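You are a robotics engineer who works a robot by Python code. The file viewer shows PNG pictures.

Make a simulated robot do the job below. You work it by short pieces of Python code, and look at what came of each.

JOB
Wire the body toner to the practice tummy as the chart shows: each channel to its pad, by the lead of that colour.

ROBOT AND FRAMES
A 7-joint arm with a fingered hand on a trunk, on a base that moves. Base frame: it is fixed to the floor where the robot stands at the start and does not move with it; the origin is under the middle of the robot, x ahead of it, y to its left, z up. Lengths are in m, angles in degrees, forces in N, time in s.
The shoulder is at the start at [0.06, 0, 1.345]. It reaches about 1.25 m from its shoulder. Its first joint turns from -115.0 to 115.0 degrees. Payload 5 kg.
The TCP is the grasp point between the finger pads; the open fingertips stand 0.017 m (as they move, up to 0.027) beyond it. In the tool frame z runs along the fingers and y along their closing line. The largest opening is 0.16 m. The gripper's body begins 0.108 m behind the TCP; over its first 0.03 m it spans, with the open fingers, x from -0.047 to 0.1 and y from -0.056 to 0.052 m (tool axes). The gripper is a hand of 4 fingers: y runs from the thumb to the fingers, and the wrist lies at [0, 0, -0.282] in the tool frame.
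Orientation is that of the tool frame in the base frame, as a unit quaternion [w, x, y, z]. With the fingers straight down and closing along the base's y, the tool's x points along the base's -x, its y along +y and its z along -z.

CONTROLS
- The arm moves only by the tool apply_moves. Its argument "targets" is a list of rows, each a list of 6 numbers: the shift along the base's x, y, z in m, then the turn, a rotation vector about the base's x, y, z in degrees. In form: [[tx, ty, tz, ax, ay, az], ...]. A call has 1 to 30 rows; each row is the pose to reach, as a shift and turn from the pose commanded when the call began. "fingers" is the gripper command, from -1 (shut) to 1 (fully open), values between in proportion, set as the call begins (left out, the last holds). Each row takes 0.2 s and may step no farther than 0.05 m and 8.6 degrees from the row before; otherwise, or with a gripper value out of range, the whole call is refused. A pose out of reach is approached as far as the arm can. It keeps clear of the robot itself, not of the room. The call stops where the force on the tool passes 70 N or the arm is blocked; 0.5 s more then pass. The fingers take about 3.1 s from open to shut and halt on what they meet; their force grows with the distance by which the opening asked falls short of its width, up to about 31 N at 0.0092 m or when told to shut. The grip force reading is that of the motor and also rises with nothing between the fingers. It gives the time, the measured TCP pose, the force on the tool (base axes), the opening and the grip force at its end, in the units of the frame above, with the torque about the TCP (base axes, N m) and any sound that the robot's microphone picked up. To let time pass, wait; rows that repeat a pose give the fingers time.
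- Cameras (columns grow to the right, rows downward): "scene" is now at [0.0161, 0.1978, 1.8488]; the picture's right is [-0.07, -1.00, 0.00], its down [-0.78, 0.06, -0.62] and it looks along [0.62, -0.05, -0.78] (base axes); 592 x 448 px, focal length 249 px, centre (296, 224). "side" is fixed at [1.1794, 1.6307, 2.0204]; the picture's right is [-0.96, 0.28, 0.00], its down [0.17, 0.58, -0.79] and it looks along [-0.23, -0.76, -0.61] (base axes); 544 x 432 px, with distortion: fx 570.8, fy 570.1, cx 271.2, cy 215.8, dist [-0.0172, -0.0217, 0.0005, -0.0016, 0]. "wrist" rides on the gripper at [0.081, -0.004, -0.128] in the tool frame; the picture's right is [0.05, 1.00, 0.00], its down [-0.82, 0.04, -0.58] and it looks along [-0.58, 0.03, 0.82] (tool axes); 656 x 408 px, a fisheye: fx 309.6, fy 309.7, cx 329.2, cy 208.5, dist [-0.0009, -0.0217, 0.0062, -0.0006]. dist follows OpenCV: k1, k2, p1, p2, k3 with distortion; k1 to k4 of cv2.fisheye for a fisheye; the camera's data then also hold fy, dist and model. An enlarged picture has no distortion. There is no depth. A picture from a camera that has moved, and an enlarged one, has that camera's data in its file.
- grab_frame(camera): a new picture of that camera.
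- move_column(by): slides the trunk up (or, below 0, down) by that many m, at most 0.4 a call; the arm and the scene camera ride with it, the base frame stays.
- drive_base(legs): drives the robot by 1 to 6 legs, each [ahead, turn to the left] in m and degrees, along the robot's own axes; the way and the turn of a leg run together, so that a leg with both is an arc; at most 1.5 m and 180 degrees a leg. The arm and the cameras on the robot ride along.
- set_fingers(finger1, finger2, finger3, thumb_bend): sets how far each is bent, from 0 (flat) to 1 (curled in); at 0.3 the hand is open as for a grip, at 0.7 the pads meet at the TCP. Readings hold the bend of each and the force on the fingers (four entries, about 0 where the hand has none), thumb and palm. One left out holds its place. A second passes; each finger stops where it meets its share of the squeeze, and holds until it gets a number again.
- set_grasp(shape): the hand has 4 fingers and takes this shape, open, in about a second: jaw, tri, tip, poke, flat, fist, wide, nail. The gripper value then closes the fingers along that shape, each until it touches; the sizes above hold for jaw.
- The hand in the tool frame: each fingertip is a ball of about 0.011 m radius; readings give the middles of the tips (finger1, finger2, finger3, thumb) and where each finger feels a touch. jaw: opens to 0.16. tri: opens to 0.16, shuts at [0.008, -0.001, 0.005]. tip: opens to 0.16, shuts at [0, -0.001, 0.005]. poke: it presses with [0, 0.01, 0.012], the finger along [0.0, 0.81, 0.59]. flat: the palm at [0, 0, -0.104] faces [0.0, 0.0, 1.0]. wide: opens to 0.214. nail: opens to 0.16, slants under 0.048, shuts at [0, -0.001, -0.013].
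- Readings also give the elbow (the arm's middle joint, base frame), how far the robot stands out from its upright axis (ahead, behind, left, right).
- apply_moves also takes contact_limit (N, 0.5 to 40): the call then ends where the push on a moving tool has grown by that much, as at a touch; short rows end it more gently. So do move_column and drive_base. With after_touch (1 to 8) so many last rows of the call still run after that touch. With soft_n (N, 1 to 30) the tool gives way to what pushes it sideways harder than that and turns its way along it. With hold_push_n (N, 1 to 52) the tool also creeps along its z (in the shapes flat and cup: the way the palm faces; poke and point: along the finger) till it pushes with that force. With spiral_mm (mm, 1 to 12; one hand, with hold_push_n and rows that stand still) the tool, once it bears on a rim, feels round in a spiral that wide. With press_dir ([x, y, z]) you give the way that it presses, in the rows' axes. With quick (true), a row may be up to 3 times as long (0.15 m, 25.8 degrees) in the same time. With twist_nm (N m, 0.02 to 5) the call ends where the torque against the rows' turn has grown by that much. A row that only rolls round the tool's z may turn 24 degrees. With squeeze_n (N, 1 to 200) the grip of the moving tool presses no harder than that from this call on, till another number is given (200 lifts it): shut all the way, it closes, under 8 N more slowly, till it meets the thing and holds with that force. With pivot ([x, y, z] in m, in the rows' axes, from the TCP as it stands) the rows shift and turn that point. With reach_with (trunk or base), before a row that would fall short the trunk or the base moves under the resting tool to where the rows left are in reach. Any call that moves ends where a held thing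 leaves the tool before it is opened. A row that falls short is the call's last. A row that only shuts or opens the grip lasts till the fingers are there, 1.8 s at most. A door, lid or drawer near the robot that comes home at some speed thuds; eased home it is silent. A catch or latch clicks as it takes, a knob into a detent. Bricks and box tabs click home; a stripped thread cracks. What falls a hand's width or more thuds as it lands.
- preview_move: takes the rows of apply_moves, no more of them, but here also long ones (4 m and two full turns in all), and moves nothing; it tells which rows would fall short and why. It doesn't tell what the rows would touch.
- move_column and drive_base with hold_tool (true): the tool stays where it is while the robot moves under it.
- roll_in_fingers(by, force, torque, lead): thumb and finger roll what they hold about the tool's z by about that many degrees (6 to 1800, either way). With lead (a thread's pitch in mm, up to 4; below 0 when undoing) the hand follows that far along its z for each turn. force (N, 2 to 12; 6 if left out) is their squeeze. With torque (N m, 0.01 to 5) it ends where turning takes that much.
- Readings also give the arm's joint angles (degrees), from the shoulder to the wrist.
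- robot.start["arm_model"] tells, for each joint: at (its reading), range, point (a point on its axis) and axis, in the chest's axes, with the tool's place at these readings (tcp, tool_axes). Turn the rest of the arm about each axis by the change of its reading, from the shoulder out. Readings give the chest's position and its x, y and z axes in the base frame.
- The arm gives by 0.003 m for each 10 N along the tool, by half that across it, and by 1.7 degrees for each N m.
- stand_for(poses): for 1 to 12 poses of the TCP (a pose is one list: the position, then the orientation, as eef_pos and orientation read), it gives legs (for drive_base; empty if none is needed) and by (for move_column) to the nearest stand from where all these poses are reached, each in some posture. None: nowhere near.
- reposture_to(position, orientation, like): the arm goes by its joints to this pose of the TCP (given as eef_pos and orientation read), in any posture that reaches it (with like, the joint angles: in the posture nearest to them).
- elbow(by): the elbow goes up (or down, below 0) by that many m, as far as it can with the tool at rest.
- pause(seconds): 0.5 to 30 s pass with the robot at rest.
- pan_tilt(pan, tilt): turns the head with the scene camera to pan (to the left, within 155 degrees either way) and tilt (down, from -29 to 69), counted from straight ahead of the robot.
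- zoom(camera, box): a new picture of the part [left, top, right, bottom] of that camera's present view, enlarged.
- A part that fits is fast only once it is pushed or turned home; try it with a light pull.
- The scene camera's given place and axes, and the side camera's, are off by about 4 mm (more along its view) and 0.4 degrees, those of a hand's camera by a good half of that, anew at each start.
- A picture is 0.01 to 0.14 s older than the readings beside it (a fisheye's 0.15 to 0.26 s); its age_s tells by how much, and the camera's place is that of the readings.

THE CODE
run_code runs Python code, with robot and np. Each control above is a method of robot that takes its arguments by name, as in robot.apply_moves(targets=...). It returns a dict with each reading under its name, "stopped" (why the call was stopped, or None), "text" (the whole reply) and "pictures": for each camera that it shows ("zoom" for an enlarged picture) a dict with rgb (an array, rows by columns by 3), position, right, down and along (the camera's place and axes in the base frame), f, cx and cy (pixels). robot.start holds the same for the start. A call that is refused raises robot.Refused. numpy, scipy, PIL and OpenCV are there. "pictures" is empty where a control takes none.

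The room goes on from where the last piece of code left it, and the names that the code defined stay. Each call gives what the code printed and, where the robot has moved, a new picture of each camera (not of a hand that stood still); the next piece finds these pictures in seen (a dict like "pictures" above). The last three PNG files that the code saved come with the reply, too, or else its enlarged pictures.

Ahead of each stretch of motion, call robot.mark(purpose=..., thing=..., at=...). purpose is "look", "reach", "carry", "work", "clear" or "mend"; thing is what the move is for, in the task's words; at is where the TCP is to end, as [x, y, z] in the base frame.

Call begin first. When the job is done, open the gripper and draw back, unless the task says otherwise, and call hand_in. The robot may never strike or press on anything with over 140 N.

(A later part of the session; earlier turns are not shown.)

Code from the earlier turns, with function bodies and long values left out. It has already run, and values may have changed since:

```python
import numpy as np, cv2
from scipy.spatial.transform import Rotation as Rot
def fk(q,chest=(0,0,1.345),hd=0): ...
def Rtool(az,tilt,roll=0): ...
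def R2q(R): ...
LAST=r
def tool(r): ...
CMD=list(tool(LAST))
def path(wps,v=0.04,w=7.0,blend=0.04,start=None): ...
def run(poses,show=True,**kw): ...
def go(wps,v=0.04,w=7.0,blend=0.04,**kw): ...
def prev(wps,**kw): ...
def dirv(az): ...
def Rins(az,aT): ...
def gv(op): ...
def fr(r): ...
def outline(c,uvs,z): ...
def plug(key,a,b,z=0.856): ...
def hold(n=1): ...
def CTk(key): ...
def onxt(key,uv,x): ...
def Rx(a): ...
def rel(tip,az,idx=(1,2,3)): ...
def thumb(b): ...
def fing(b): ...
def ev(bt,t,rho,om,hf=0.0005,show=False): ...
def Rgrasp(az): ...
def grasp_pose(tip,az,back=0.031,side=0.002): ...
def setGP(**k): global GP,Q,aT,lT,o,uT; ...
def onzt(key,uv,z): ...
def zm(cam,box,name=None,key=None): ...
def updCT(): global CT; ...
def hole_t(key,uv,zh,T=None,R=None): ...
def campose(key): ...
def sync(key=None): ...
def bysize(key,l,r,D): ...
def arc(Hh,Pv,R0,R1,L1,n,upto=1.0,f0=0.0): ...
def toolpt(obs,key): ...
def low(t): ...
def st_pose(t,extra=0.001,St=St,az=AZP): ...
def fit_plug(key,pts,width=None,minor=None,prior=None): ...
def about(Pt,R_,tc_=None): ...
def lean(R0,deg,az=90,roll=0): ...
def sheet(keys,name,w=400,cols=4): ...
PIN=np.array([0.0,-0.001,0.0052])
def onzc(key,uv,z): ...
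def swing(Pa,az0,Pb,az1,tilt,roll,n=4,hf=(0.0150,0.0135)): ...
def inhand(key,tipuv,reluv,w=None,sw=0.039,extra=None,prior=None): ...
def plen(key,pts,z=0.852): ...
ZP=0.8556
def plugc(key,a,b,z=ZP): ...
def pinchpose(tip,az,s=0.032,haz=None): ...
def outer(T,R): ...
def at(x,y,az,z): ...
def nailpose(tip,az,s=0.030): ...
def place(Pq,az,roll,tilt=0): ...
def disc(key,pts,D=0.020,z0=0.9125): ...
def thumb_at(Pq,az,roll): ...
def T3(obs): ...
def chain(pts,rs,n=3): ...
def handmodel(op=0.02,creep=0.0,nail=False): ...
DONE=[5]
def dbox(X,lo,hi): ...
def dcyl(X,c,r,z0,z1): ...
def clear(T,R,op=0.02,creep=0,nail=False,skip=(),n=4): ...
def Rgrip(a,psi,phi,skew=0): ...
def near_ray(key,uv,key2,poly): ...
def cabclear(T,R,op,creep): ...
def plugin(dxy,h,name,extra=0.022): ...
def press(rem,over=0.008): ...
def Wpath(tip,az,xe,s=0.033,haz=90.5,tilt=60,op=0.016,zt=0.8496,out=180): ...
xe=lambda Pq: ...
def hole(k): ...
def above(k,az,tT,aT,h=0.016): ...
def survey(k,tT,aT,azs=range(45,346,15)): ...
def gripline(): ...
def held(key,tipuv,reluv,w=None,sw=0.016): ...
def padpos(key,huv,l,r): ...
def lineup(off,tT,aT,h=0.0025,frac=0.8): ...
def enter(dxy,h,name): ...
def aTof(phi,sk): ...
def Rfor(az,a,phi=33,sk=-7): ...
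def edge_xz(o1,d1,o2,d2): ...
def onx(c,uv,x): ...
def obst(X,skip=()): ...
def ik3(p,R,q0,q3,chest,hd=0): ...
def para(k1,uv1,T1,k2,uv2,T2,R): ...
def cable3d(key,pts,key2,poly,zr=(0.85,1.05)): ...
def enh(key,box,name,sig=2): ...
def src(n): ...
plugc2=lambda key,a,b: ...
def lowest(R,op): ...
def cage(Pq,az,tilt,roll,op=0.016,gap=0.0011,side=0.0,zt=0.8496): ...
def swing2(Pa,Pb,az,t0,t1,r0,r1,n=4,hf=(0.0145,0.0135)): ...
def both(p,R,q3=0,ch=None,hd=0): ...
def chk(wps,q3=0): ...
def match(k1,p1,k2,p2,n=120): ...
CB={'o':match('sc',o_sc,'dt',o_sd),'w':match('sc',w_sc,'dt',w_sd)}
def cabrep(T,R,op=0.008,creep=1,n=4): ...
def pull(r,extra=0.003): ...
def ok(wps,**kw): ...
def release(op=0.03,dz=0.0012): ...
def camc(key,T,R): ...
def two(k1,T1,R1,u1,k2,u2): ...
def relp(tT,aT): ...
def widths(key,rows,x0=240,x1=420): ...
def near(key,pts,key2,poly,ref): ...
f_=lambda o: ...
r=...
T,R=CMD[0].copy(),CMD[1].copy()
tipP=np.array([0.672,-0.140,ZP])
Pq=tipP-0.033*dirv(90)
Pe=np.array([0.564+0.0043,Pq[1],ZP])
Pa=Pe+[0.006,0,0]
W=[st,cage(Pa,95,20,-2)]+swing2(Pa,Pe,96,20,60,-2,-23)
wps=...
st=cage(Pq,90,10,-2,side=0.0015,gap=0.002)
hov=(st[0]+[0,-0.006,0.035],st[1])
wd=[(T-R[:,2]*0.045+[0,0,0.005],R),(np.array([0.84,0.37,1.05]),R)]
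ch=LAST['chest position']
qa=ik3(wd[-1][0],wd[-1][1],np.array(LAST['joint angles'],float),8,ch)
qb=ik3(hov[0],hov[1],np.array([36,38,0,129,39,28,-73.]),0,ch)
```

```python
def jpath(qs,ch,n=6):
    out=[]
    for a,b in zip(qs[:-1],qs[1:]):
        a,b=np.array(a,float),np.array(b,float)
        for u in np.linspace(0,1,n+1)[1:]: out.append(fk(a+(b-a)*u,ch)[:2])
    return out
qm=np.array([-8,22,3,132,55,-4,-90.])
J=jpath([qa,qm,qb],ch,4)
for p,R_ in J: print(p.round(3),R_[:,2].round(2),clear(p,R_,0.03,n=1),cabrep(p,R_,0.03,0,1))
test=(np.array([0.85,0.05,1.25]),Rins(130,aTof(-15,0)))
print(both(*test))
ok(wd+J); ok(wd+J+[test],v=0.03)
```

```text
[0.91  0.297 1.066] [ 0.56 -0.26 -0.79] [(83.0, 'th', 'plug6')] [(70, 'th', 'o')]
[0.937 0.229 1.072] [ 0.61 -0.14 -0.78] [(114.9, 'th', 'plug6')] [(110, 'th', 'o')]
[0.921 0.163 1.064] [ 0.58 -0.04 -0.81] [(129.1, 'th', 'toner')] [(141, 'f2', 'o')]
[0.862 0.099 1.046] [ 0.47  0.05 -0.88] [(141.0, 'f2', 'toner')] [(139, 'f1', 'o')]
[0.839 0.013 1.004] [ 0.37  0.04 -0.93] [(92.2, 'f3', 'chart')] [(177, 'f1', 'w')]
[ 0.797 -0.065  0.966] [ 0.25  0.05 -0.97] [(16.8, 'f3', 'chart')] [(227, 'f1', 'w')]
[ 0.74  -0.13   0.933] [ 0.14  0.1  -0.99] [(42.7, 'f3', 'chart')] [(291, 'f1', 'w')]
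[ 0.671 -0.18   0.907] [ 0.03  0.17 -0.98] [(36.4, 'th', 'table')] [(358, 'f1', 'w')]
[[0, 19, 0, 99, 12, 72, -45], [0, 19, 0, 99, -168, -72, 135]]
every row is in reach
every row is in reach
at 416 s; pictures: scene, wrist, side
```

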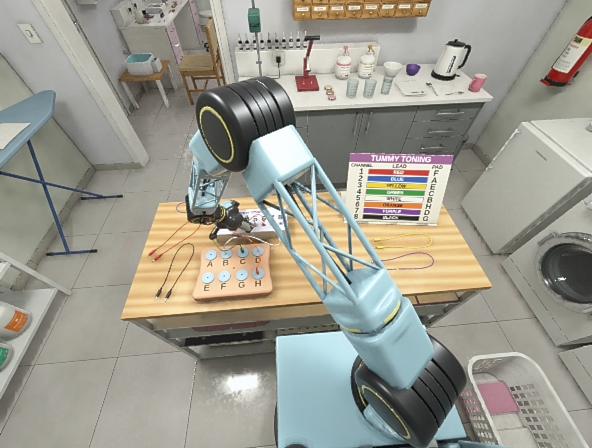

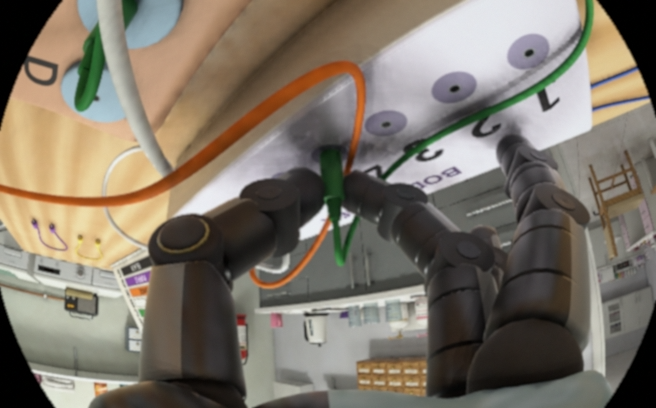

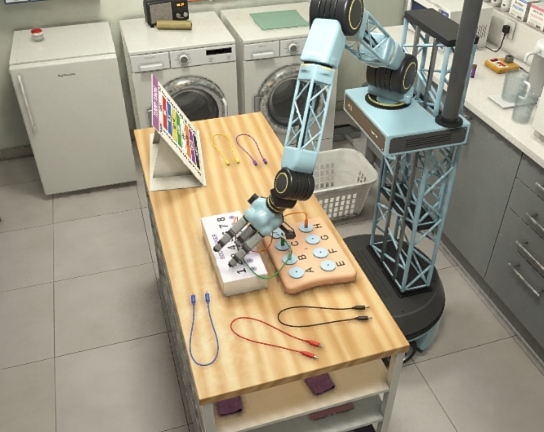

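```python
qm=np.array([-14,18,3,139,55,-4,-90.])
pm,Rm_,_=fk(qm,ch); print(pm,Rm_[:,2])
p2,R2,_=fk((qa+qm)/2,ch); print(p2)
wps=wd+[(p2-[0.035,0,0],R2),(pm,Rm_),hov]
print(min(clear(p,R_,0.03,n=1,skip=('table',))[0] for p,R_ in path(wps)[5:]))
if ok(wps) and ok(wps+[test],v=0.03):
    robot.mark(purpose='clear',thing='green plug in socket 4',at=[float(x) for x in wd[0][0]])
    r=release(); 
    ps=path(wps,v=0.033,w=6,blend=0.03)
    r=run(ps[:4],show=False)
    robot.mark(purpose='reach',thing='purple lead plug',at=[float(x) for x in st[0]])
    r=run(ps[4:],fingers=gv(0.016)); fr(r)
    zm('wrist',[230,40,430,240],'c.png','w2')
    zm('scene',[190,200,300,300],'a.png','sc')
    zm('side',[205,185,335,305],'b.png','dt')
```

```text
[0.7853 0.1416 1.0424] [ 0.4211  0.0832 -0.9032]
[0.8987 0.2479 1.0709]
(74.4, 'f3', 'chart')
every row is in reach
every row is in reach
t 422.6 stop: None | pos [0.6733, -0.1814, 0.9058] F [0.1, 0.6, 0.0]  Tq [-0.02, 0.0, -0.02]
   bend [0.01, 0.66, 0.01, 0.66] ff [0.0, 0.0, 0.0, 0.0, 0.0, 0.1] q [20.2, 35.6, -11.1, 133.4, 48.7, 21.8, -76.6]
   > joints allow a turn about the tool's z of: [270.0, -210.0]
422.6 tip op 0.017 bend [0.01, 0.66, 0.01, 0.66] tips [[0.0301, 0.1238, -0.0138], [0.0001, 0.0184, 0.0063], [-0.0298, 0.1252, -0.0146], [0.0002, -0.0197, 0.0041]] ff [0.0, 0.0, 0.0, 0.0, 0.0, 0.1]
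at 423 s; pictures: scene, wrist, side, c.png, a.png, b.png
```

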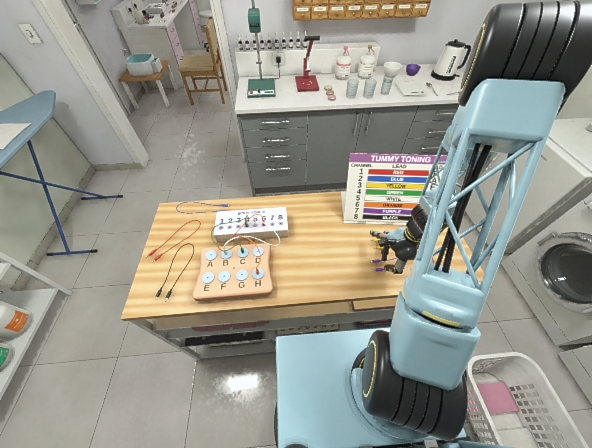

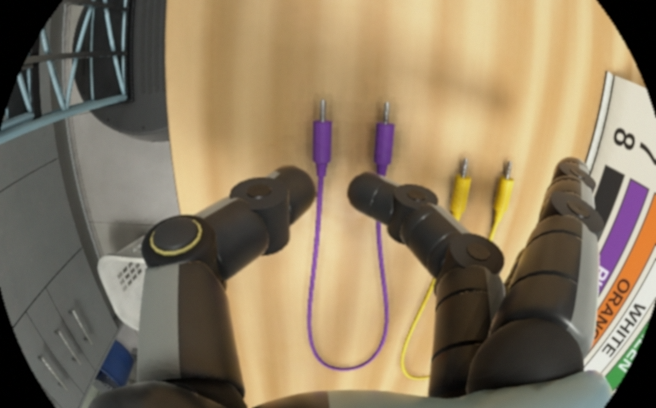

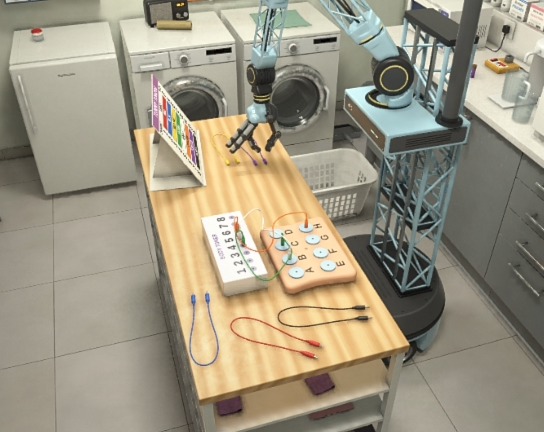

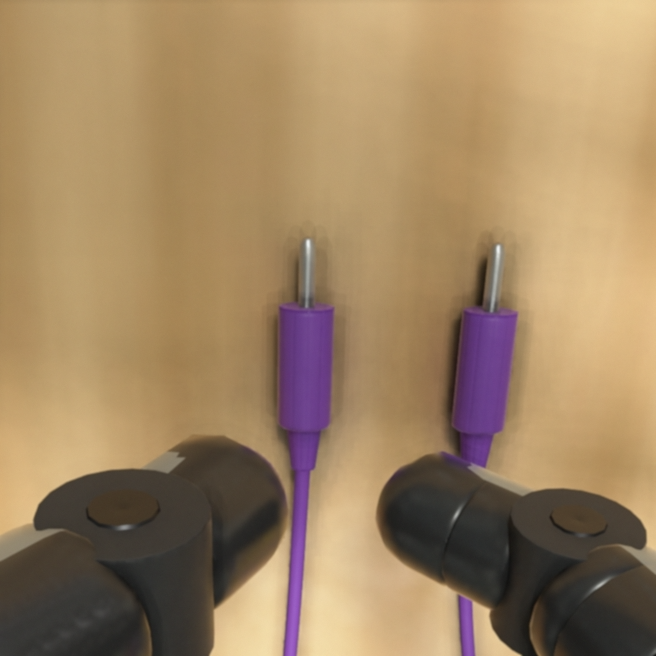

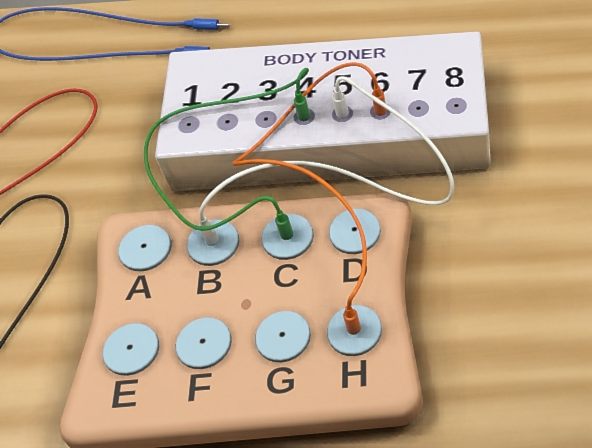

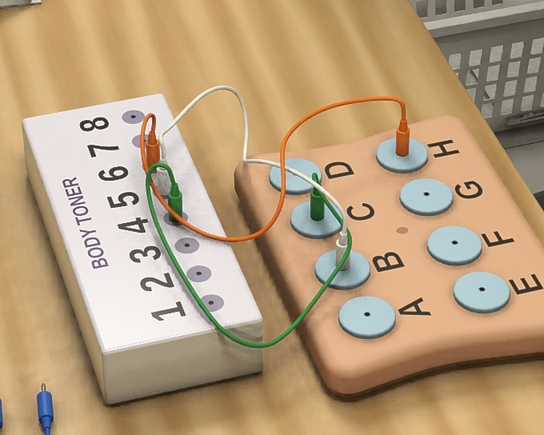

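```python
for dz in (0,0.002):
    tip,az=plugc('w2',(307.5,238),(303,469),ZP+dz); print(np.linalg.norm(onzc('w2',(498,243),ZP+dz)-tip))
tip,az=plugc('w2',(307.5,238),(303,469))
zm('wrist',[110,0,330,330],'b.png','w3')
print(T3([('w2',(307.5,238)),('dp',(421,319))]),(tool(LAST)[0]-CMD[0])*1e3)
g_sc=[(279,216),(272,200),(255,203),(230,222),(203,229),(175,212),(152,178),(147,145),(165,118),(200,107),(240,98),(280,87),(303,72),(305,75),(300,92)]
g_sd=[(317,192),(317,175),(328,195),(344,222),(350,245),(335,285),(305,322),(275,343),(245,343),(212,318),(185,275),(162,230),(150,185),(160,163),(173,185)]
o_sc=[(350,298),(362,280),(366,255),(362,230),(345,200),(320,182),(290,168),(260,162),(234,163),(248,148),(272,122),(298,96),(328,72),(355,64),(375,72),(381,88)]
o_sd=[(403,120),(397,106),(372,99),(340,101),(308,114),(288,140),(284,170),(282,205),(270,232),(240,240),(210,235),(185,220),(160,192),(145,152),(143,125),(150,114),(153,130)]
CB['g']=match('sc',g_sc,'dt',g_sd); CB['o']=match('sc',o_sc,'dt',o_sd)
for k in 'go': print(k,np.round(CB[k][::10],3).tolist())
```

```text
tip [ 0.6666 -0.138   0.8556] az 91.2 len 0.0504
0.03978954020829877
tip [ 0.6666 -0.1378  0.8576] az 91.2 len 0.0498
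0.03937303012121639
tip [ 0.6666 -0.138   0.8556] az 91.2 len 0.0504
[ 0.6694 -0.1401  0.8567] [0.0002 0.0002]
[ 0.6694 -0.1401  0.8567] [ 1.9793 -1.497  -0.7059]
len 0.4385968224776176
len 0.43521874186965526
g [[0.77, 0.371, 0.93], [0.77, 0.387, 0.945], [0.763, 0.413, 0.93], [0.766, 0.443, 0.92], [0.784, 0.457, 0.897], [0.81, 0.478, 0.887], [0.841, 0.498, 0.89], [0.87, 0.504, 0.902], [0.891, 0.486, 0.917], [0.898, 0.456, 0.922], [0.902, 0.425, 0.926], [0.905, 0.394, 0.927], [0.909, 0.366, 0.944], [0.896, 0.35, 0.965]]
o [[0.675, 0.307, 0.937], [0.693, 0.294, 0.948], [0.723, 0.294, 0.954], [0.753, 0.306, 0.958], [0.778, 0.33, 0.958], [0.793, 0.357, 0.962], [0.803, 0.386, 0.959], [0.816, 0.41, 0.941], [0.839, 0.41, 0.923], [0.866, 0.393, 0.919], [0.888, 0.371, 0.928], [0.9, 0.345, 0.944], [0.903, 0.316, 0.962], [0.89, 0.285, 0.967]]
at 423 s; pictures: b.png
```

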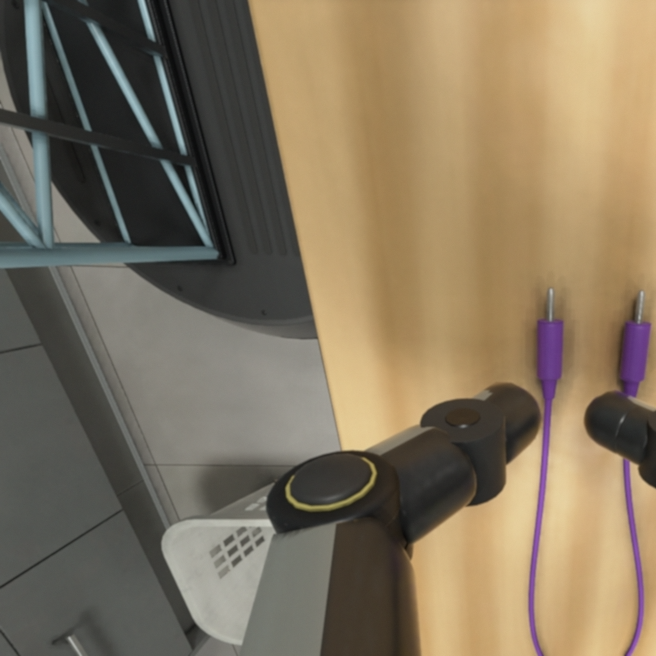

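```python
Ef=np.array([onzc('w3',uv,0.8496) for uv in ((250,0),(283,170),(318,340),(341,448))]); print(Ef)
xf=np.interp(-0.172,Ef[::-1,1],Ef[::-1,0]); print(xf)
Pq=tip-0.0355*dirv(az)
st=cage(Pq,az,10,-2,side=0.0015,gap=0.0018)
Pa=np.array([xf+0.008,Pq[1],ZP]); p1=cage(Pa,104,20,-2,gap=0.002)
if ok([st,p1],v=0.008):
    r=go([st],v=0.012,contact_limit=6)
    if not r['stopped']:
        robot.mark(purpose='work',thing='purple plug: slide it to the table edge to get a grip',at=[float(x) for x in p1[0]])
        r=go([p1],v=0.009,w=5); fr(r)
    zm('wrist',[230,70,430,270],'c.png','w2')
```

```text
[[ 0.5605 -0.051   0.8496]
 [ 0.5604 -0.1001  0.8496]
 [ 0.5611 -0.1661  0.8496]
 [ 0.5621 -0.2213  0.8496]]
0.5612078016437261
every row is in reach
t 424.5 stop: None | pos [0.6694, -0.1766, 0.8728] F [0.1, 2.0, -0.2]  Tq [0.03, 0.01, 0.01]
   bend [0.01, 0.66, 0.01, 0.66] ff [0.0, 0.0, 0.0, 0.0, 0.0, 0.0] q [24.4, 39.8, -5.9, 133.0, 51.9, 17.3, -81.2]
   > joints allow a turn about the tool's z of: [270.0, -210.0]
t 427.5 stop: None | pos [0.5731, -0.1783, 0.874] F [1.1, 0.4, 3.5]  Tq [0.02, -0.09, -0.04]
   bend [0.01, 0.66, 0.01, 0.66] ff [0.0, 4.1, 0.0, 0.0, 0.0, 0.1] q [36.4, 40.5, -4.6, 137.2, 44.0, 24.0, -98.0]
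   > touch: [-, [-0.0038, 0.0146, 0.0124], -, -]
   > joints allow a turn about the tool's z of: [300.0, -180.0]
427.5 tip op 0.0148 bend [0.01, 0.66, 0.01, 0.66] tips [[0.0301, 0.1238, -0.0138], [0.0006, 0.0186, 0.0073], [-0.0298, 0.1252, -0.0146], [0.0002, -0.0197, 0.0041]] ff [0.0, 4.1, 0.0, 0.0, 0.0, 0.1]
at 428 s; pictures: scene, wrist, side, c.png
```

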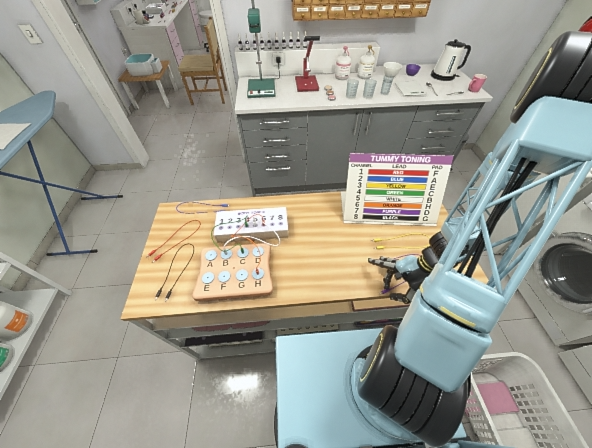

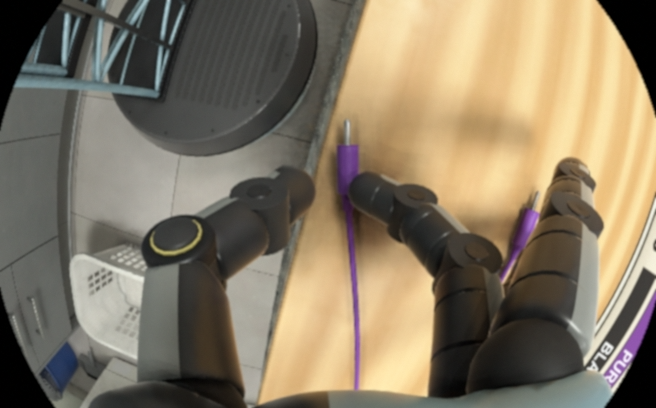

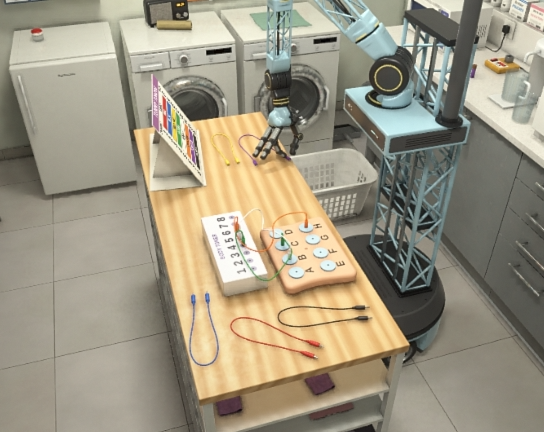

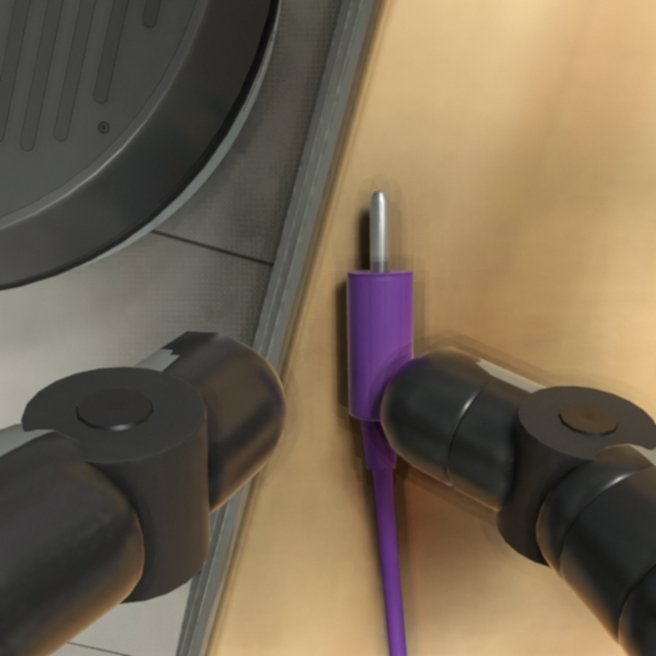

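```python
for dz in (0,-0.002):
    tip,az=plugc('w2',(380,191),(381,468),ZP+dz)
tip,az=plugc('w2',(380,191),(381,468))
Ef=np.array([onzc('w2',uv,0.8496) for uv in ((388,0),(335,180),(290,345),(250,500),(208,655))]); print(Ef)
T,R=CMD; print('finger',T+R@np.array(LAST['fingertips'][1]),'touch',T+R@np.array(LAST['touch'][1]),'PIN',T+R@PIN,'s33',tip-0.033*dirv(az),(tool(LAST)[0]-T)*1e3)
```

```text
tip [ 0.5685 -0.1365  0.8556] az 107.9 len 0.0500
tip [ 0.5687 -0.1364  0.8536] az 107.9 len 0.0506
tip [ 0.5685 -0.1365  0.8556] az 107.9 len 0.0500
[[ 0.5608 -0.1059  0.8496]
 [ 0.5607 -0.1367  0.8496]
 [ 0.5613 -0.1674  0.8496]
 [ 0.5622 -0.1988  0.8496]
 [ 0.5629 -0.2332  0.8496]]
finger [ 0.588  -0.1675  0.865 ] touch [ 0.5849 -0.1708  0.8585] PIN [ 0.5692 -0.1735  0.8661] s33 [ 0.5786 -0.1679  0.8556] [ 2.6577 -3.2593  3.0262]
at 428 s; pictures: none, as the robot has not moved
```

```python
dz=-0.0025
T,R=CMD[0].copy(),CMD[1].copy()
b1=(T+[0.0055,0.002,-0.001],R); b2=(T+[0.0065,0.002,-0.004],R); b3=(T+[-0.0005,0.001,-0.004],R)
Pa=b3[0]+R@PIN; Pa[2]=ZP+dz
Pe=np.array([0.5613+0.0028,-0.1715,ZP+dz])
wps=[b1,b2,b3]+swing2(Pa,Pe,103,20,60,-2,-23,hf=(0.0145,0.013))
for T_,R_ in wps: print(clear(T_-[0.0023,0,dz],R_,0.016,n=3))
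if ok(wps,v=0.007,w=5,blend=0.002):
    robot.mark(purpose='mend',thing='purple plug: get the finger off it and finish the slide',at=[float(x) for x in wps[-1][0]])
    r=go(wps,v=0.004,w=5,blend=0.001); fr(r)
    zm('wrist',[260,90,400,250],'c.png','w2')
```

```text
[(4.4, 'f2', 'table'), (5.8, 'th', 'table'), (18.7, 'f3', 'table')]
[(1.4, 'f2', 'table'), (2.8, 'th', 'table'), (15.7, 'f3', 'table')]
[(1.4, 'f2', 'table'), (7.5, 'th', 'table'), (15.7, 'f3', 'table')]
[(1.0, 'f2', 'table'), (4.3, 'th', 'table'), (20.5, 'f3', 'table')]
[(2.0, 'f2', 'table'), (2.8, 'th', 'table'), (26.3, 'f3', 'table')]
[(2.5, 'th', 'table'), (2.9, 'f2', 'table'), (32.4, 'f3', 'table')]
[(1.5, 'f2', 'table'), (3.4, 'th', 'table'), (12.3, 'palm', 'table')]
every row is in reach
t 431.1 stop: None | pos [0.5672, -0.1771, 0.8578] F [1.1, -0.3, 1.6]  Tq [0.01, -0.02, 0.0]
   bend [0.01, 0.66, 0.01, 0.66] ff [0.1, 1.5, 0.1, 0.0, 0.0, 0.1] q [55.9, 61.4, 1.3, 116.0, 32.9, 64.4, -113.0]
   > touch: [-, [-0.0059, 0.0171, 0.0175], -, -]
   > joints allow a turn about the tool's z of: [320.0, -120.0]
431.1 tip op 0.0166 bend [0.01, 0.66, 0.01, 0.66] tips [[0.0301, 0.1238, -0.0138], [0.0003, 0.0197, 0.0057], [-0.0298, 0.1252, -0.0146], [0.0002, -0.0197, 0.0041]] ff [0.1, 1.5, 0.1, 0.0, 0.0, 0.1]
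at 431 s; pictures: scene, wrist, side, c.png
```

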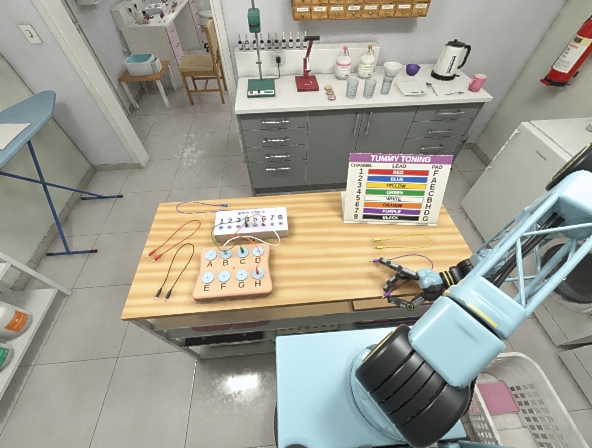

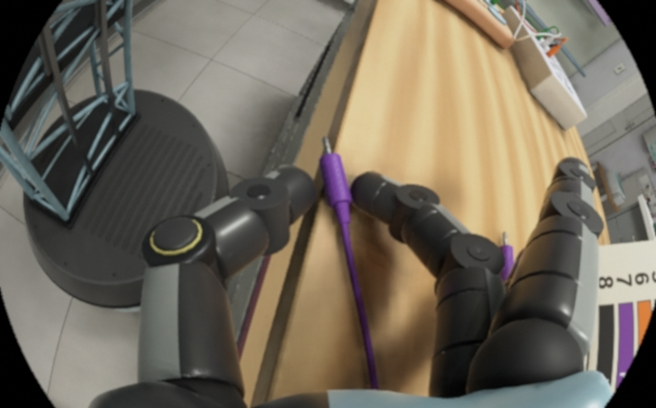

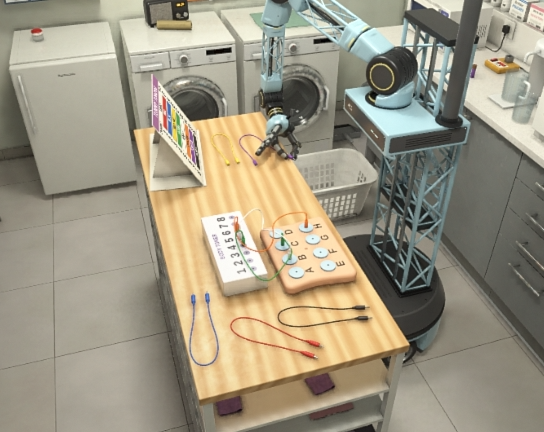

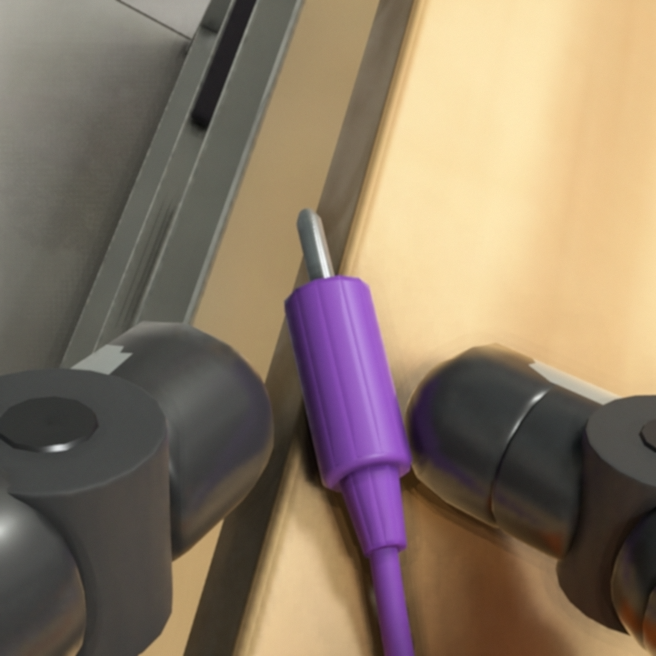

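```python
tT,aT=inhand('w2',(308,209),(386,550),w=90,sw=0.034)
T,R=CMD[0].copy(),CMD[1].copy(); zt=(T+R@np.array(LAST['touch'][1]))[2]; print('table',zt)
tip,az=plugc('w2',(308,209),(386,550),zt+0.006); print('s33',tip-0.033*dirv(az)); relp(R.T@(tip-T),R.T@dirv(az))
Ef=np.array([onzc('w2',uv,zt) for uv in ((418,0),(345,250),(290,460),(238,655))]); print(Ef)
widths('w2',(330,380,430),270,430)
fc=np.array(LAST['fingertips'][1]); xo=np.interp(-0.17,Ef[::-1,1],Ef[::-1,0])-0.559
for yaw in (103,107,110):
    R2=Rtool(yaw,60,-24); T2=T+R@PIN-R2@PIN+[0,0,0.0005]
    print(yaw,clear(T2-[xo,0,zt-0.85],R2,0.011,0.5,n=3)); relp(R2.T@(tip-T2),R2.T@dirv(az))
```

```text
tip [ 0.0181 -0.0044  0.0316] phi 38.3 skew -13.7 res [0. 0. 0. 0. 0.]
s 31.8  off: y 4.1, toward the camera side -2.1 mm
table 0.8493838716699867
tip [ 0.5525 -0.143   0.8554] az 117.5 len 0.0498
s33 [ 0.5678 -0.1722  0.8554]
phi 35.8 skew -13.3 s 30.7 y 3.6 n 1.3
[[ 0.5607 -0.0844  0.8494]
 [ 0.561  -0.141   0.8494]
 [ 0.562  -0.1774  0.8494]
 [ 0.5626 -0.2051  0.8494]]
330 [280.1 289.6 300.2 309.  321.9 346.3 355.  379. ] [20. 13.  9.  8.  6. 10. 10. 24.]
380 [300.7 311.2 320.2 333.2 343.4 358.2 367.  372.9 392.6 423.2] [11.  9.  8.  6.  6.  9.  8.  5. 19. 15.]
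430 [273.8 309.8 322.7 331.  345.1 354.  370.  378.3 405.9] [10. 18.  9.  8.  6.  6.  7.  6. 19.]
103 [(-0.6, 'f2', 'table'), (1.5, 'th', 'table'), (10.9, 'palm', 'table')]
phi 36.0 skew -13.2 s 30.7 y 3.5 n 0.8
107 [(-0.6, 'f2', 'table'), (1.1, 'th', 'table'), (6.5, 'palm', 'table')]
phi 34.3 skew -9.6 s 30.7 y 3.5 n 0.8
110 [(-0.6, 'f2', 'table'), (0.8, 'th', 'table'), (5.1, 'palm', 'table')]
phi 33.1 skew -6.8 s 30.7 y 3.5 n 0.8
at 431 s; pictures: none, as the robot has not moved
```

```python
R2=Rtool(108,60,-24); T2=T+R@PIN-R2@PIN+[0,0,0.0012]-0.0024*dirv(az)+[-0.0012,0,0]
robot.mark(purpose='reach',thing='purple lead plug',at=[float(x) for x in T2])
r=go([(T2,R2)],v=0.007,w=5)
r=run([(T2,R2)]*4,fingers=-1,squeeze_n=20); fr(r)
zm('wrist',[260,90,400,250],'c.png','w2')
```

```text
t 432.8 stop: None | pos [0.5675, -0.1797, 0.8576] F [-0.4, 0.4, 0.1]  Tq [0.02, 0.01, -0.01]
   bend [0.01, 0.66, 0.01, 0.66] ff [0.0, 0.0, 0.0, 0.1, 0.0, 0.0] q [54.3, 61.5, 1.3, 114.5, 30.0, 65.6, -113.2]
   > joints allow a turn about the tool's z of: [320.0, -120.0]
t 434.7 stop: None | pos [0.5681, -0.1788, 0.8594] F [-2.5, 1.3, 9.7] [0.07, -0.53, 5.47] Tq [0.26, -0.14, -0.07]
   bend [0.11, 0.68, 0.1, 0.68] ff [0.1, 22.0, 0.1, 0.0, 16.3, 0.0] q [54.5, 61.7, 1.5, 114.2, 29.7, 66.2, -113.6]
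   > touch: [-, [-0.0033, 0.0088, 0.0128], -, [-0.0019, -0.0076, 0.005]]
   > joints allow a turn about the tool's z of: [320.0, -120.0]
434.7 tip op 0.0045 bend [0.11, 0.68, 0.1, 0.68] tips [[0.0308, 0.1136, -0.0053], [0.0001, 0.0128, 0.0072], [-0.0291, 0.113, -0.0052], [0.0002, -0.0147, 0.0038]] ff [0.1, 22.0, 0.1, 0.0, 16.3, 0.0]
at 435 s; pictures: scene, wrist, side, c.png
```

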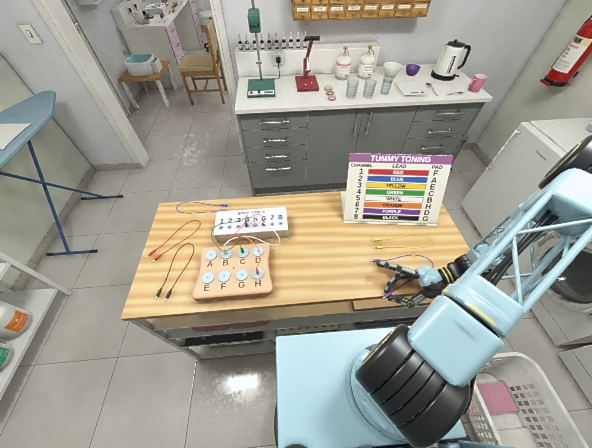

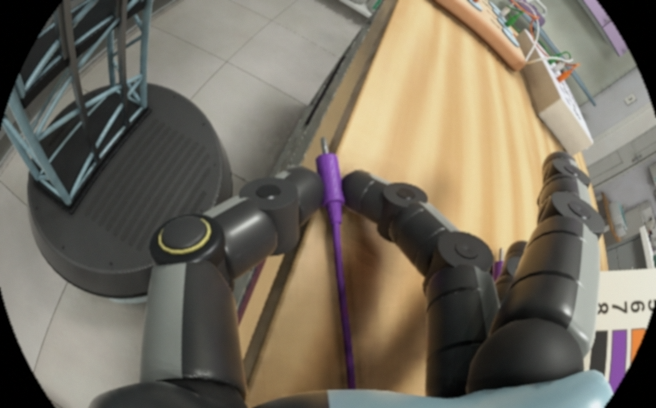

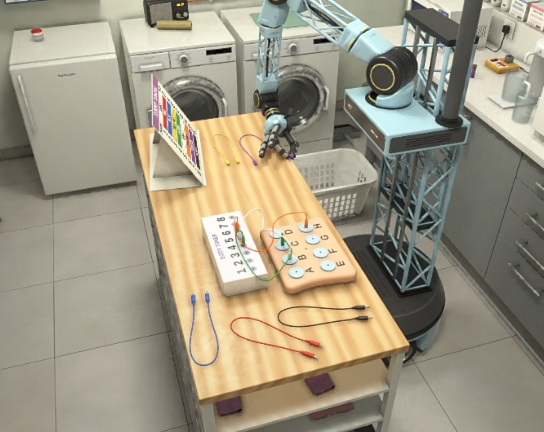

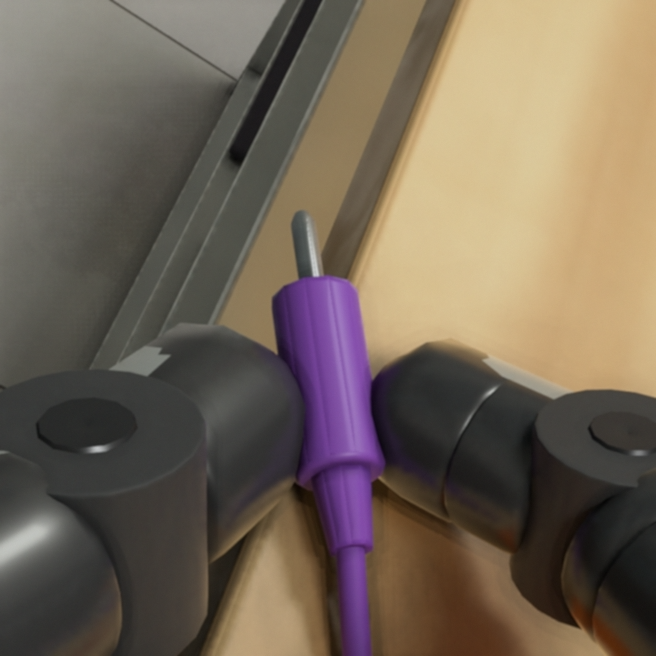

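```python
tT=PIN+0.033*aTof(35,-7); aT=aTof(35,-7)
for az in range(210,346,15):
    T_,R_=above('D',az,tT,aT,-0.0155); print(az,clear(T_,R_,0.008,1,n=2),cabrep(T_,R_),both(T_,R_))
aG=aTof(33,-4)
for y in (0.08,0.16):
  for az in (150,165,185,210):
    Tg=np.array([0.54,y,0.73]); Rg=Rins(az,aG)
    s=robot.stand_for(poses=[[float(x) for x in np.r_[Tg,R2q(Rg)]]])
    print(y,az,clear(Tg,Rg,0.03,n=1),clear(Tg,Rg,0.008,1,n=1),both(Tg,Rg),s['text'][:60].replace('\n',' '))
```

```text
210 [(0.6, 'f1', 'pads'), (2.5, 'th', 'pads')] [(15, 'f1', 'o'), (15, 'f2', 'o'), (16, 'f3', 'g'), (19, 'th', 'w')] [[-27, 39, 0, 136, -20, -31, -75], [-27, 39, 0, 136, 160, 31, 105]]
225 [(-5.6, 'f1', 'plugH'), (0.2, 'f1', 'pads')] [(0, 'f1', 'o'), (6, 'f2', 'o'), (11, 'th', 'w'), (28, 'th', 'o')] [[-22, 40, 0, 134, -45, -31, -70], [-22, 40, 0, 134, 135, 31, 110]]
240 [(-15.7, 'f1', 'plugH'), (0.2, 'f1', 'pads')] [(-12, 'f1', 'o'), (-6, 'f2', 'o'), (6, 'th', 'w'), (29, 'th', 'o')] [[-18, 41, 0, 129, -70, -31, -62], [-18, 41, 0, 129, 110, 31, 118]]
255 [(-11.8, 'f1', 'plugH'), (0.2, 'f1', 'pads')] [(-12, 'f2', 'o'), (4, 'th', 'w'), (5, 'f1', 'o'), (23, 'f3', 'o')] [[-16, 42, 0, 124, -94, -34, -53], [-16, 42, 0, 124, 86, 34, 127]]
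270 [(-0.8, 'f3', 'plugH'), (2.5, 'th', 'pads')] [(-3, 'f2', 'o'), (0, 'th', 'w'), (4, 'f3', 'o'), (23, 'f1', 'o')] [[-15, 44, 0, 118, -113, -39, -48], [-15, 44, 0, 118, 67, 39, 132]]
285 [(-9.9, 'f3', 'plugH'), (2.5, 'th', 'pads')] [(-11, 'f3', 'o'), (-4, 'th', 'w'), (5, 'f2', 'o'), (23, 'th', 'o')] [[-16, 46, 0, 111, 52, 46, 133], [-16, 46, 0, 111, -128, -46, -47]]
300 [(2.5, 'th', 'pads'), (6.5, 'f2', 'pads')] [(-8, 'th', 'w'), (7, 'f3', 'o'), (13, 'f2', 'o'), (19, 'th', 'o')] [[-17, 49, 0, 105, 40, 53, 132], [-17, 49, 0, 105, -140, -53, -48]]
315 [(2.5, 'th', 'pads'), (6.5, 'f2', 'pads')] [(-15, 'th', 'w'), (13, 'palm', 'o'), (14, 'th', 'o'), (15, 'palm', 'w')] [[-19, 51, 0, 99, 31, 59, 129], [-19, 51, 0, 99, -149, -59, -51]]
330 [(2.5, 'th', 'pads'), (6.5, 'f2', 'pads')] [(-16, 'th', 'w'), (6, 'th', 'o'), (9, 'cam', 'o'), (9, 'f1', 'w')] [[-22, 53, 0, 94, 23, 65, 124], [-22, 53, 0, 94, -157, -65, -56]]
345 [(2.5, 'th', 'pads'), (3.3, 'cam', 'plug6')] [(-18, 'th', 'w'), (-7, 'f1', 'w'), (-6, 'cam', 'o'), (-3, 'th', 'o')] [[-25, 55, 0, 90, 15, 69, 117], [-25, 55, 0, 90, -165, -69, -63]]
0.08 150 [(-9.6, 'f3', 'table')] [(-6.7, 'f3', 'table')] [[-47, 77, 0, 150, 34, -65, -34], [-47, 77, 0, 150, -146, 65, 146]] legs: [] by: 0.1
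0.08 165 [(1.8, 'f3', 'table')] [(7.0, 'f3', 'table')] [[-39, 82, 0, 152, 23, -79, -47], [-39, 82, 0, 152, -157, 79, 133]] legs: [] by: 0.1
0.08 185 [(27.1, 'f3', 'table')] [(25.1, 'f3', 'table')] [[-20, 85, 0, 153, 3, -92, -78], [-20, 85, 0, 153, -177, 92, 102]] legs: [] by: 0.1
0.08 210 [(10.9, 'palm', 'table')] [(10.9, 'palm', 'table')] [[6, 82, 0, 152, -23, -80, -118], [6, 82, 0, 152, 157, 80, 62]] legs: [] by: 0.1
0.16 150 [(-9.6, 'f3', 'table')] [(-6.7, 'f3', 'table')] [[-59, 71, 0, 145, 44, -51, -35], [-59, 71, 0, 145, -136, 51, 145]] legs: [] by: 0.0
0.16 165 [(1.8, 'f3', 'table')] [(7.0, 'f3', 'table')] [[-56, 74, 0, 148, 33, -63, -41], [-56, 74, 0, 148, -147, 63, 139]] legs: [] by: 0.1
0.16 185 [(27.1, 'f3', 'table')] [(25.1, 'f3', 'table')] [[-45, 79, 0, 151, 17, -79, -59], [-45, 79, 0, 151, -163, 79, 121]] legs: [] by: 0.1
0.16 210 [(10.9, 'palm', 'table')] [(10.9, 'palm', 'table')] [[-23, 80, 0, 151, -9, -84, -95], [-23, 80, 0, 151, 171, 84, 85]] legs: [] by: 0.1
at 435 s; pictures: scene, wrist, side
```

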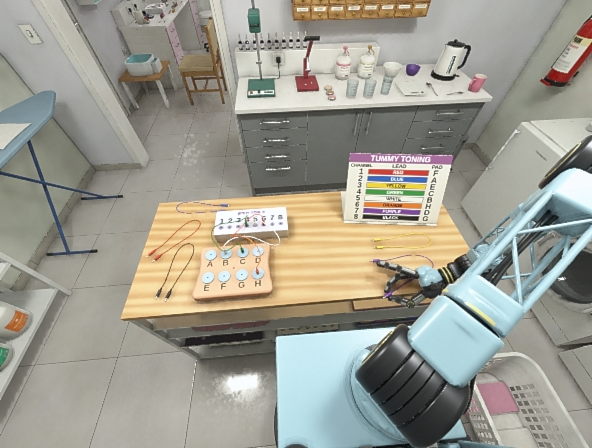

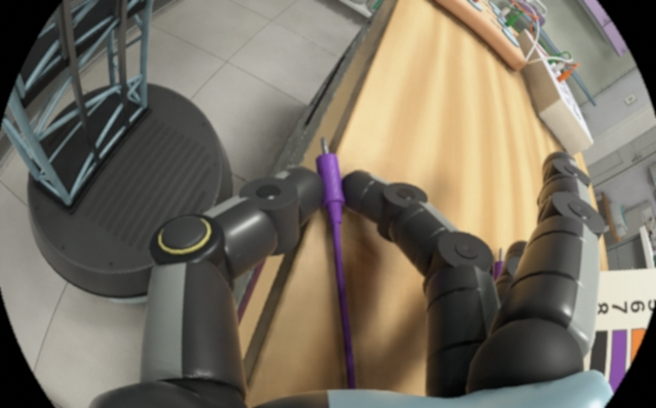

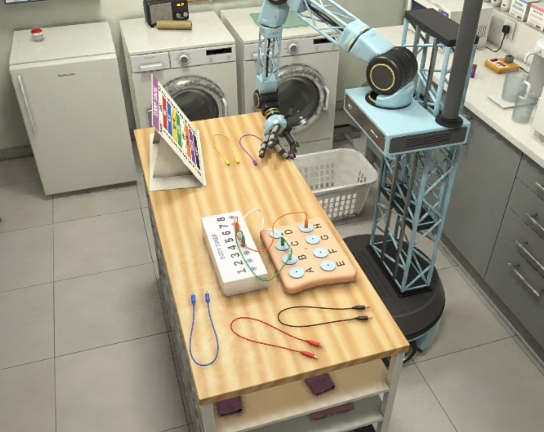

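```python
T,R=CMD[0].copy(),CMD[1].copy()
aI=aTof(36,-7)
hv=above('D',303,tT,aI,0.016)
up=[(T+[-0.002,0,0.025],R),(np.array([0.62,-0.17,1.08]),Rtool(135,15,0)),(np.array([0.63,-0.08,1.36]),Rins(225,aTof(5,-3)))]
rest=[(np.array([0.555,0.04,1.34]),Rins(305,aTof(22,-6))),(np.array([0.56,0.06,1.13]),Rins(318,aI)),(hv[0]+[-0.035,-0.05,0.02],Rins(305,aI)),hv]
chk(up+rest); ok(up+rest)
for p,R_ in path(rest[2:],v=0.01,start=rest[1])[-12::2]: print(p.round(3),clear(p,R_,0.008,1,n=2),cabrep(p,R_,n=3))
```

```text
[ 0.56 -0.18  0.88] [[53, 59, 0, 116, 31, 67, -114], [53, 59, 0, 116, -149, -67, 66]]
[ 0.62 -0.17  1.08] [[29, 15, 0, 132, 6, 48, -78], [29, 15, 0, 132, -174, -48, 102]]
[ 0.63 -0.08  1.36] [[17, -14, 0, 122, 6, 73, -154], [17, -14, 0, 122, -174, -73, 26]]
[0.56 0.04 1.34] [[4, -13, 0, 126, 13, 86, 137], [4, -13, 0, 126, -167, -86, -43]]
[0.56 0.06 1.13] [[2, 13, 0, 134, 16, 68, 116], [2, 13, 0, 134, -164, -68, -64]]
[0.74 0.26 0.97] [[-14, 42, 0, 111, 36, 56, 128], [-14, 42, 0, 111, -144, -56, -52]]
[0.77 0.31 0.95] [[-17, 47, 0, 104, 38, 57, 132], [-17, 47, 0, 104, -142, -57, -48]]
would fall short: row 20, 21 (row 20: joint 4 at its end (1 is at the shoulder); short by 0.033 m and 162.0 degrees; another posture of the arm reaches the last pose; with reach_with the robot looks for a place from which the rows are in reach)
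[0.715 0.232 0.989] [(73.5, 'th', 'plugH'), (78.9, 'th', 'tummy')] [(41, 'th', 'o'), (63, 'f2', 'o'), (73, 'th', 'w')]
[0.726 0.246 0.98 ] [(69.1, 'th', 'tummy'), (69.4, 'th', 'plugH')] [(27, 'th', 'o'), (47, 'f2', 'o'), (62, 'th', 'w')]
[0.737 0.26  0.971] [(58.4, 'th', 'pads'), (60.4, 'th', 'tummy')] [(14, 'th', 'o'), (31, 'f2', 'o'), (54, 'th', 'w')]
[0.748 0.274 0.963] [(47.7, 'th', 'pads'), (52.7, 'th', 'tummy')] [(7, 'th', 'o'), (16, 'f2', 'o'), (49, 'th', 'w')]
[0.759 0.289 0.957] [(40.9, 'th', 'pads'), (45.9, 'th', 'tummy')] [(3, 'th', 'o'), (4, 'f2', 'o'), (31, 'th', 'w')]
[0.769 0.303 0.951] [(34.8, 'th', 'plug5'), (35.3, 'th', 'pads')] [(0, 'f2', 'o'), (3, 'th', 'o'), (15, 'th', 'w')]
at 435 s; pictures: scene, wrist, side
```

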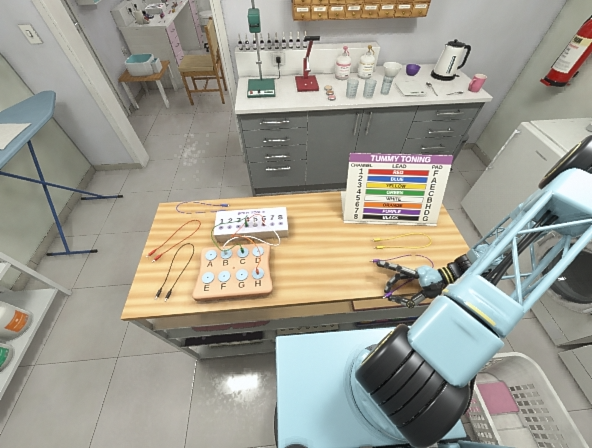

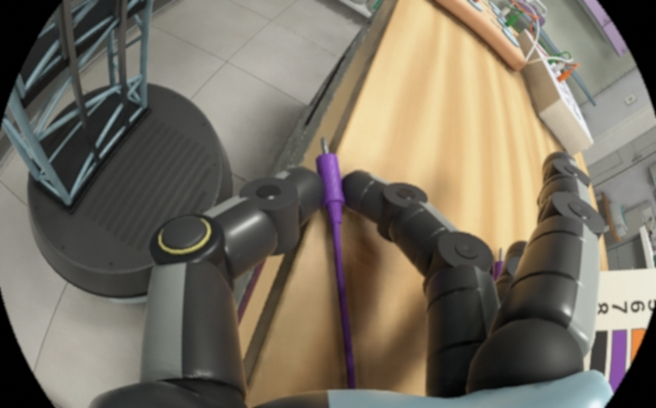

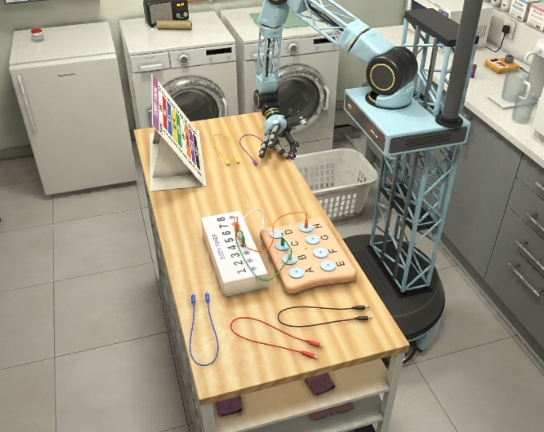

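```python
up=[(T+[-0.002,0,0.025],R),(np.array([0.62,-0.17,1.08]),Rtool(80,20,0)),(np.array([0.62,-0.08,1.36]),Rins(15,aTof(6,-3)))]
rest=[(np.array([0.56,0.04,1.34]),Rins(332,aTof(20,-6))),(np.array([0.565,0.06,1.13]),Rins(322,aI)),(hv[0]+[-0.025,-0.055,0.015],Rins(305,aI)),hv]
chk(up+rest)
if ok(up+rest):
    robot.mark(purpose='carry',thing='purple lead to pad D',at=[float(x) for x in hv[0]])
    r=go(up+rest[:2],v=0.033,w=6.5,blend=0.03,squeeze_n=22); fr(r)
    zm('wrist',[260,90,400,250],'c.png','w2')
    zm('scene',[200,200,400,350],'a.png','sc')
```

```text
[ 0.56 -0.18  0.88] [[53, 59, 0, 116, 31, 67, -114], [53, 59, 0, 116, -149, -67, 66]]
[ 0.62 -0.17  1.08] [[38, 13, 0, 136, 26, 43, -49], [38, 13, 0, 136, -154, -43, 131]]
[ 0.62 -0.08  1.36] [[9, -13, 0, 121, -5, 77, 68], [9, -13, 0, 121, 175, -77, -112]]
[0.56 0.04 1.34] [[-4, -11, 0, 123, 5, 88, 119], [-4, -11, 0, 123, -175, -88, -61]]
[0.56 0.06 1.13] [[1, 14, 0, 133, 14, 68, 115], [1, 14, 0, 133, -166, -68, -65]]
[0.75 0.25 0.96] [[-13, 43, 0, 109, 35, 57, 128], [-13, 43, 0, 109, -145, -57, -52]]
[0.77 0.31 0.95] [[-17, 47, 0, 104, 38, 57, 132], [-17, 47, 0, 104, -142, -57, -48]]
would fall short: row 18 (row 18: joint 4 at its end (1 is at the shoulder); short by 0.055 m and 255.0 degrees; another posture of the arm reaches the last pose; with reach_with the robot looks for a place from which the rows are in reach)
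at 435 s; pictures: scene, wrist, side
```

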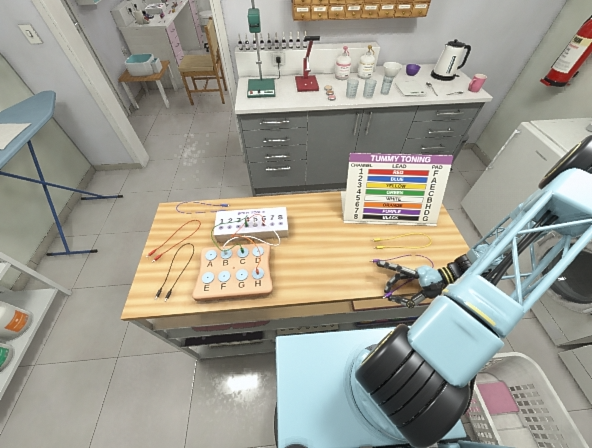

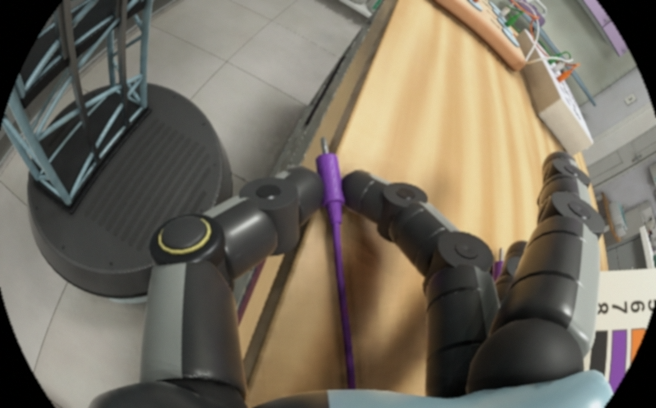

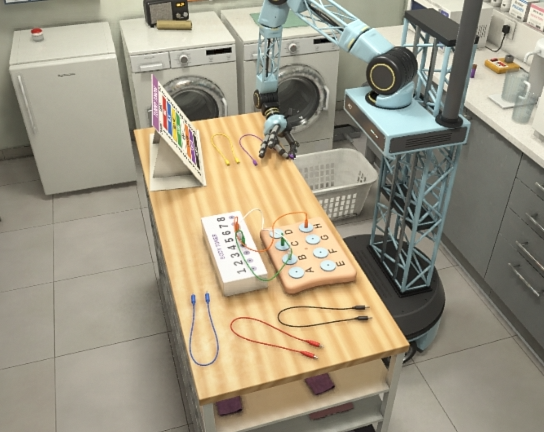

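```python
def rows_of(poses):
    out=[]; last=np.zeros(3)
    for p,R in poses:
        rv=np.degrees(Rot.from_matrix(R@CMD[1].T).as_rotvec()); n=np.linalg.norm(rv)
        if n>1e-6:
            alt=rv*(1-360/n)
            if np.linalg.norm(alt-last)<np.linalg.norm(rv-last): rv=alt
        last=rv; out.append([float(a) for a in np.r_[p-CMD[0],rv]])
    return out
if ok(up+rest):
    robot.mark(purpose='carry',thing='purple lead to pad D',at=[float(x) for x in hv[0]])
    r=go(up+rest[:2],v=0.033,w=6.5,blend=0.03,squeeze_n=22); fr(r)
    zm('wrist',[260,90,400,250],'c.png','w2')
    zm('scene',[200,200,400,350],'a.png','sc')
```

```text
every row is in reach
t 443.1 stop: None | pos [0.5669, 0.0594, 1.13] F [0.3, 0.5, -0.3]  Tq [0.02, 0.03, 0.0]
   bend [0.27, 0.69, 0.28, 0.68] ff [0.1, 18.2, 0.0, 0.0, 18.2, 0.0] q [17.8, 14.6, 18.7, 132.7, 10.8, 67.4, 120.1]
   > touch: [-, [-0.0002, 0.0044, 0.0049], -, [0.0009, -0.0069, 0.0034]]
   > joints allow a turn about the tool's z of: [50.0, -360.0]
443.1 tip op 0.0053 bend [0.27, 0.69, 0.28, 0.68] tips [[0.0306, 0.0936, 0.005], [-0.0001, 0.0134, 0.0069], [-0.03, 0.0942, 0.005], [-0.0001, -0.0154, 0.0027]] ff [0.1, 18.2, 0.0, 0.0, 18.2, 0.0]
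at 444 s; pictures: scene, wrist, side, c.png, a.png
```

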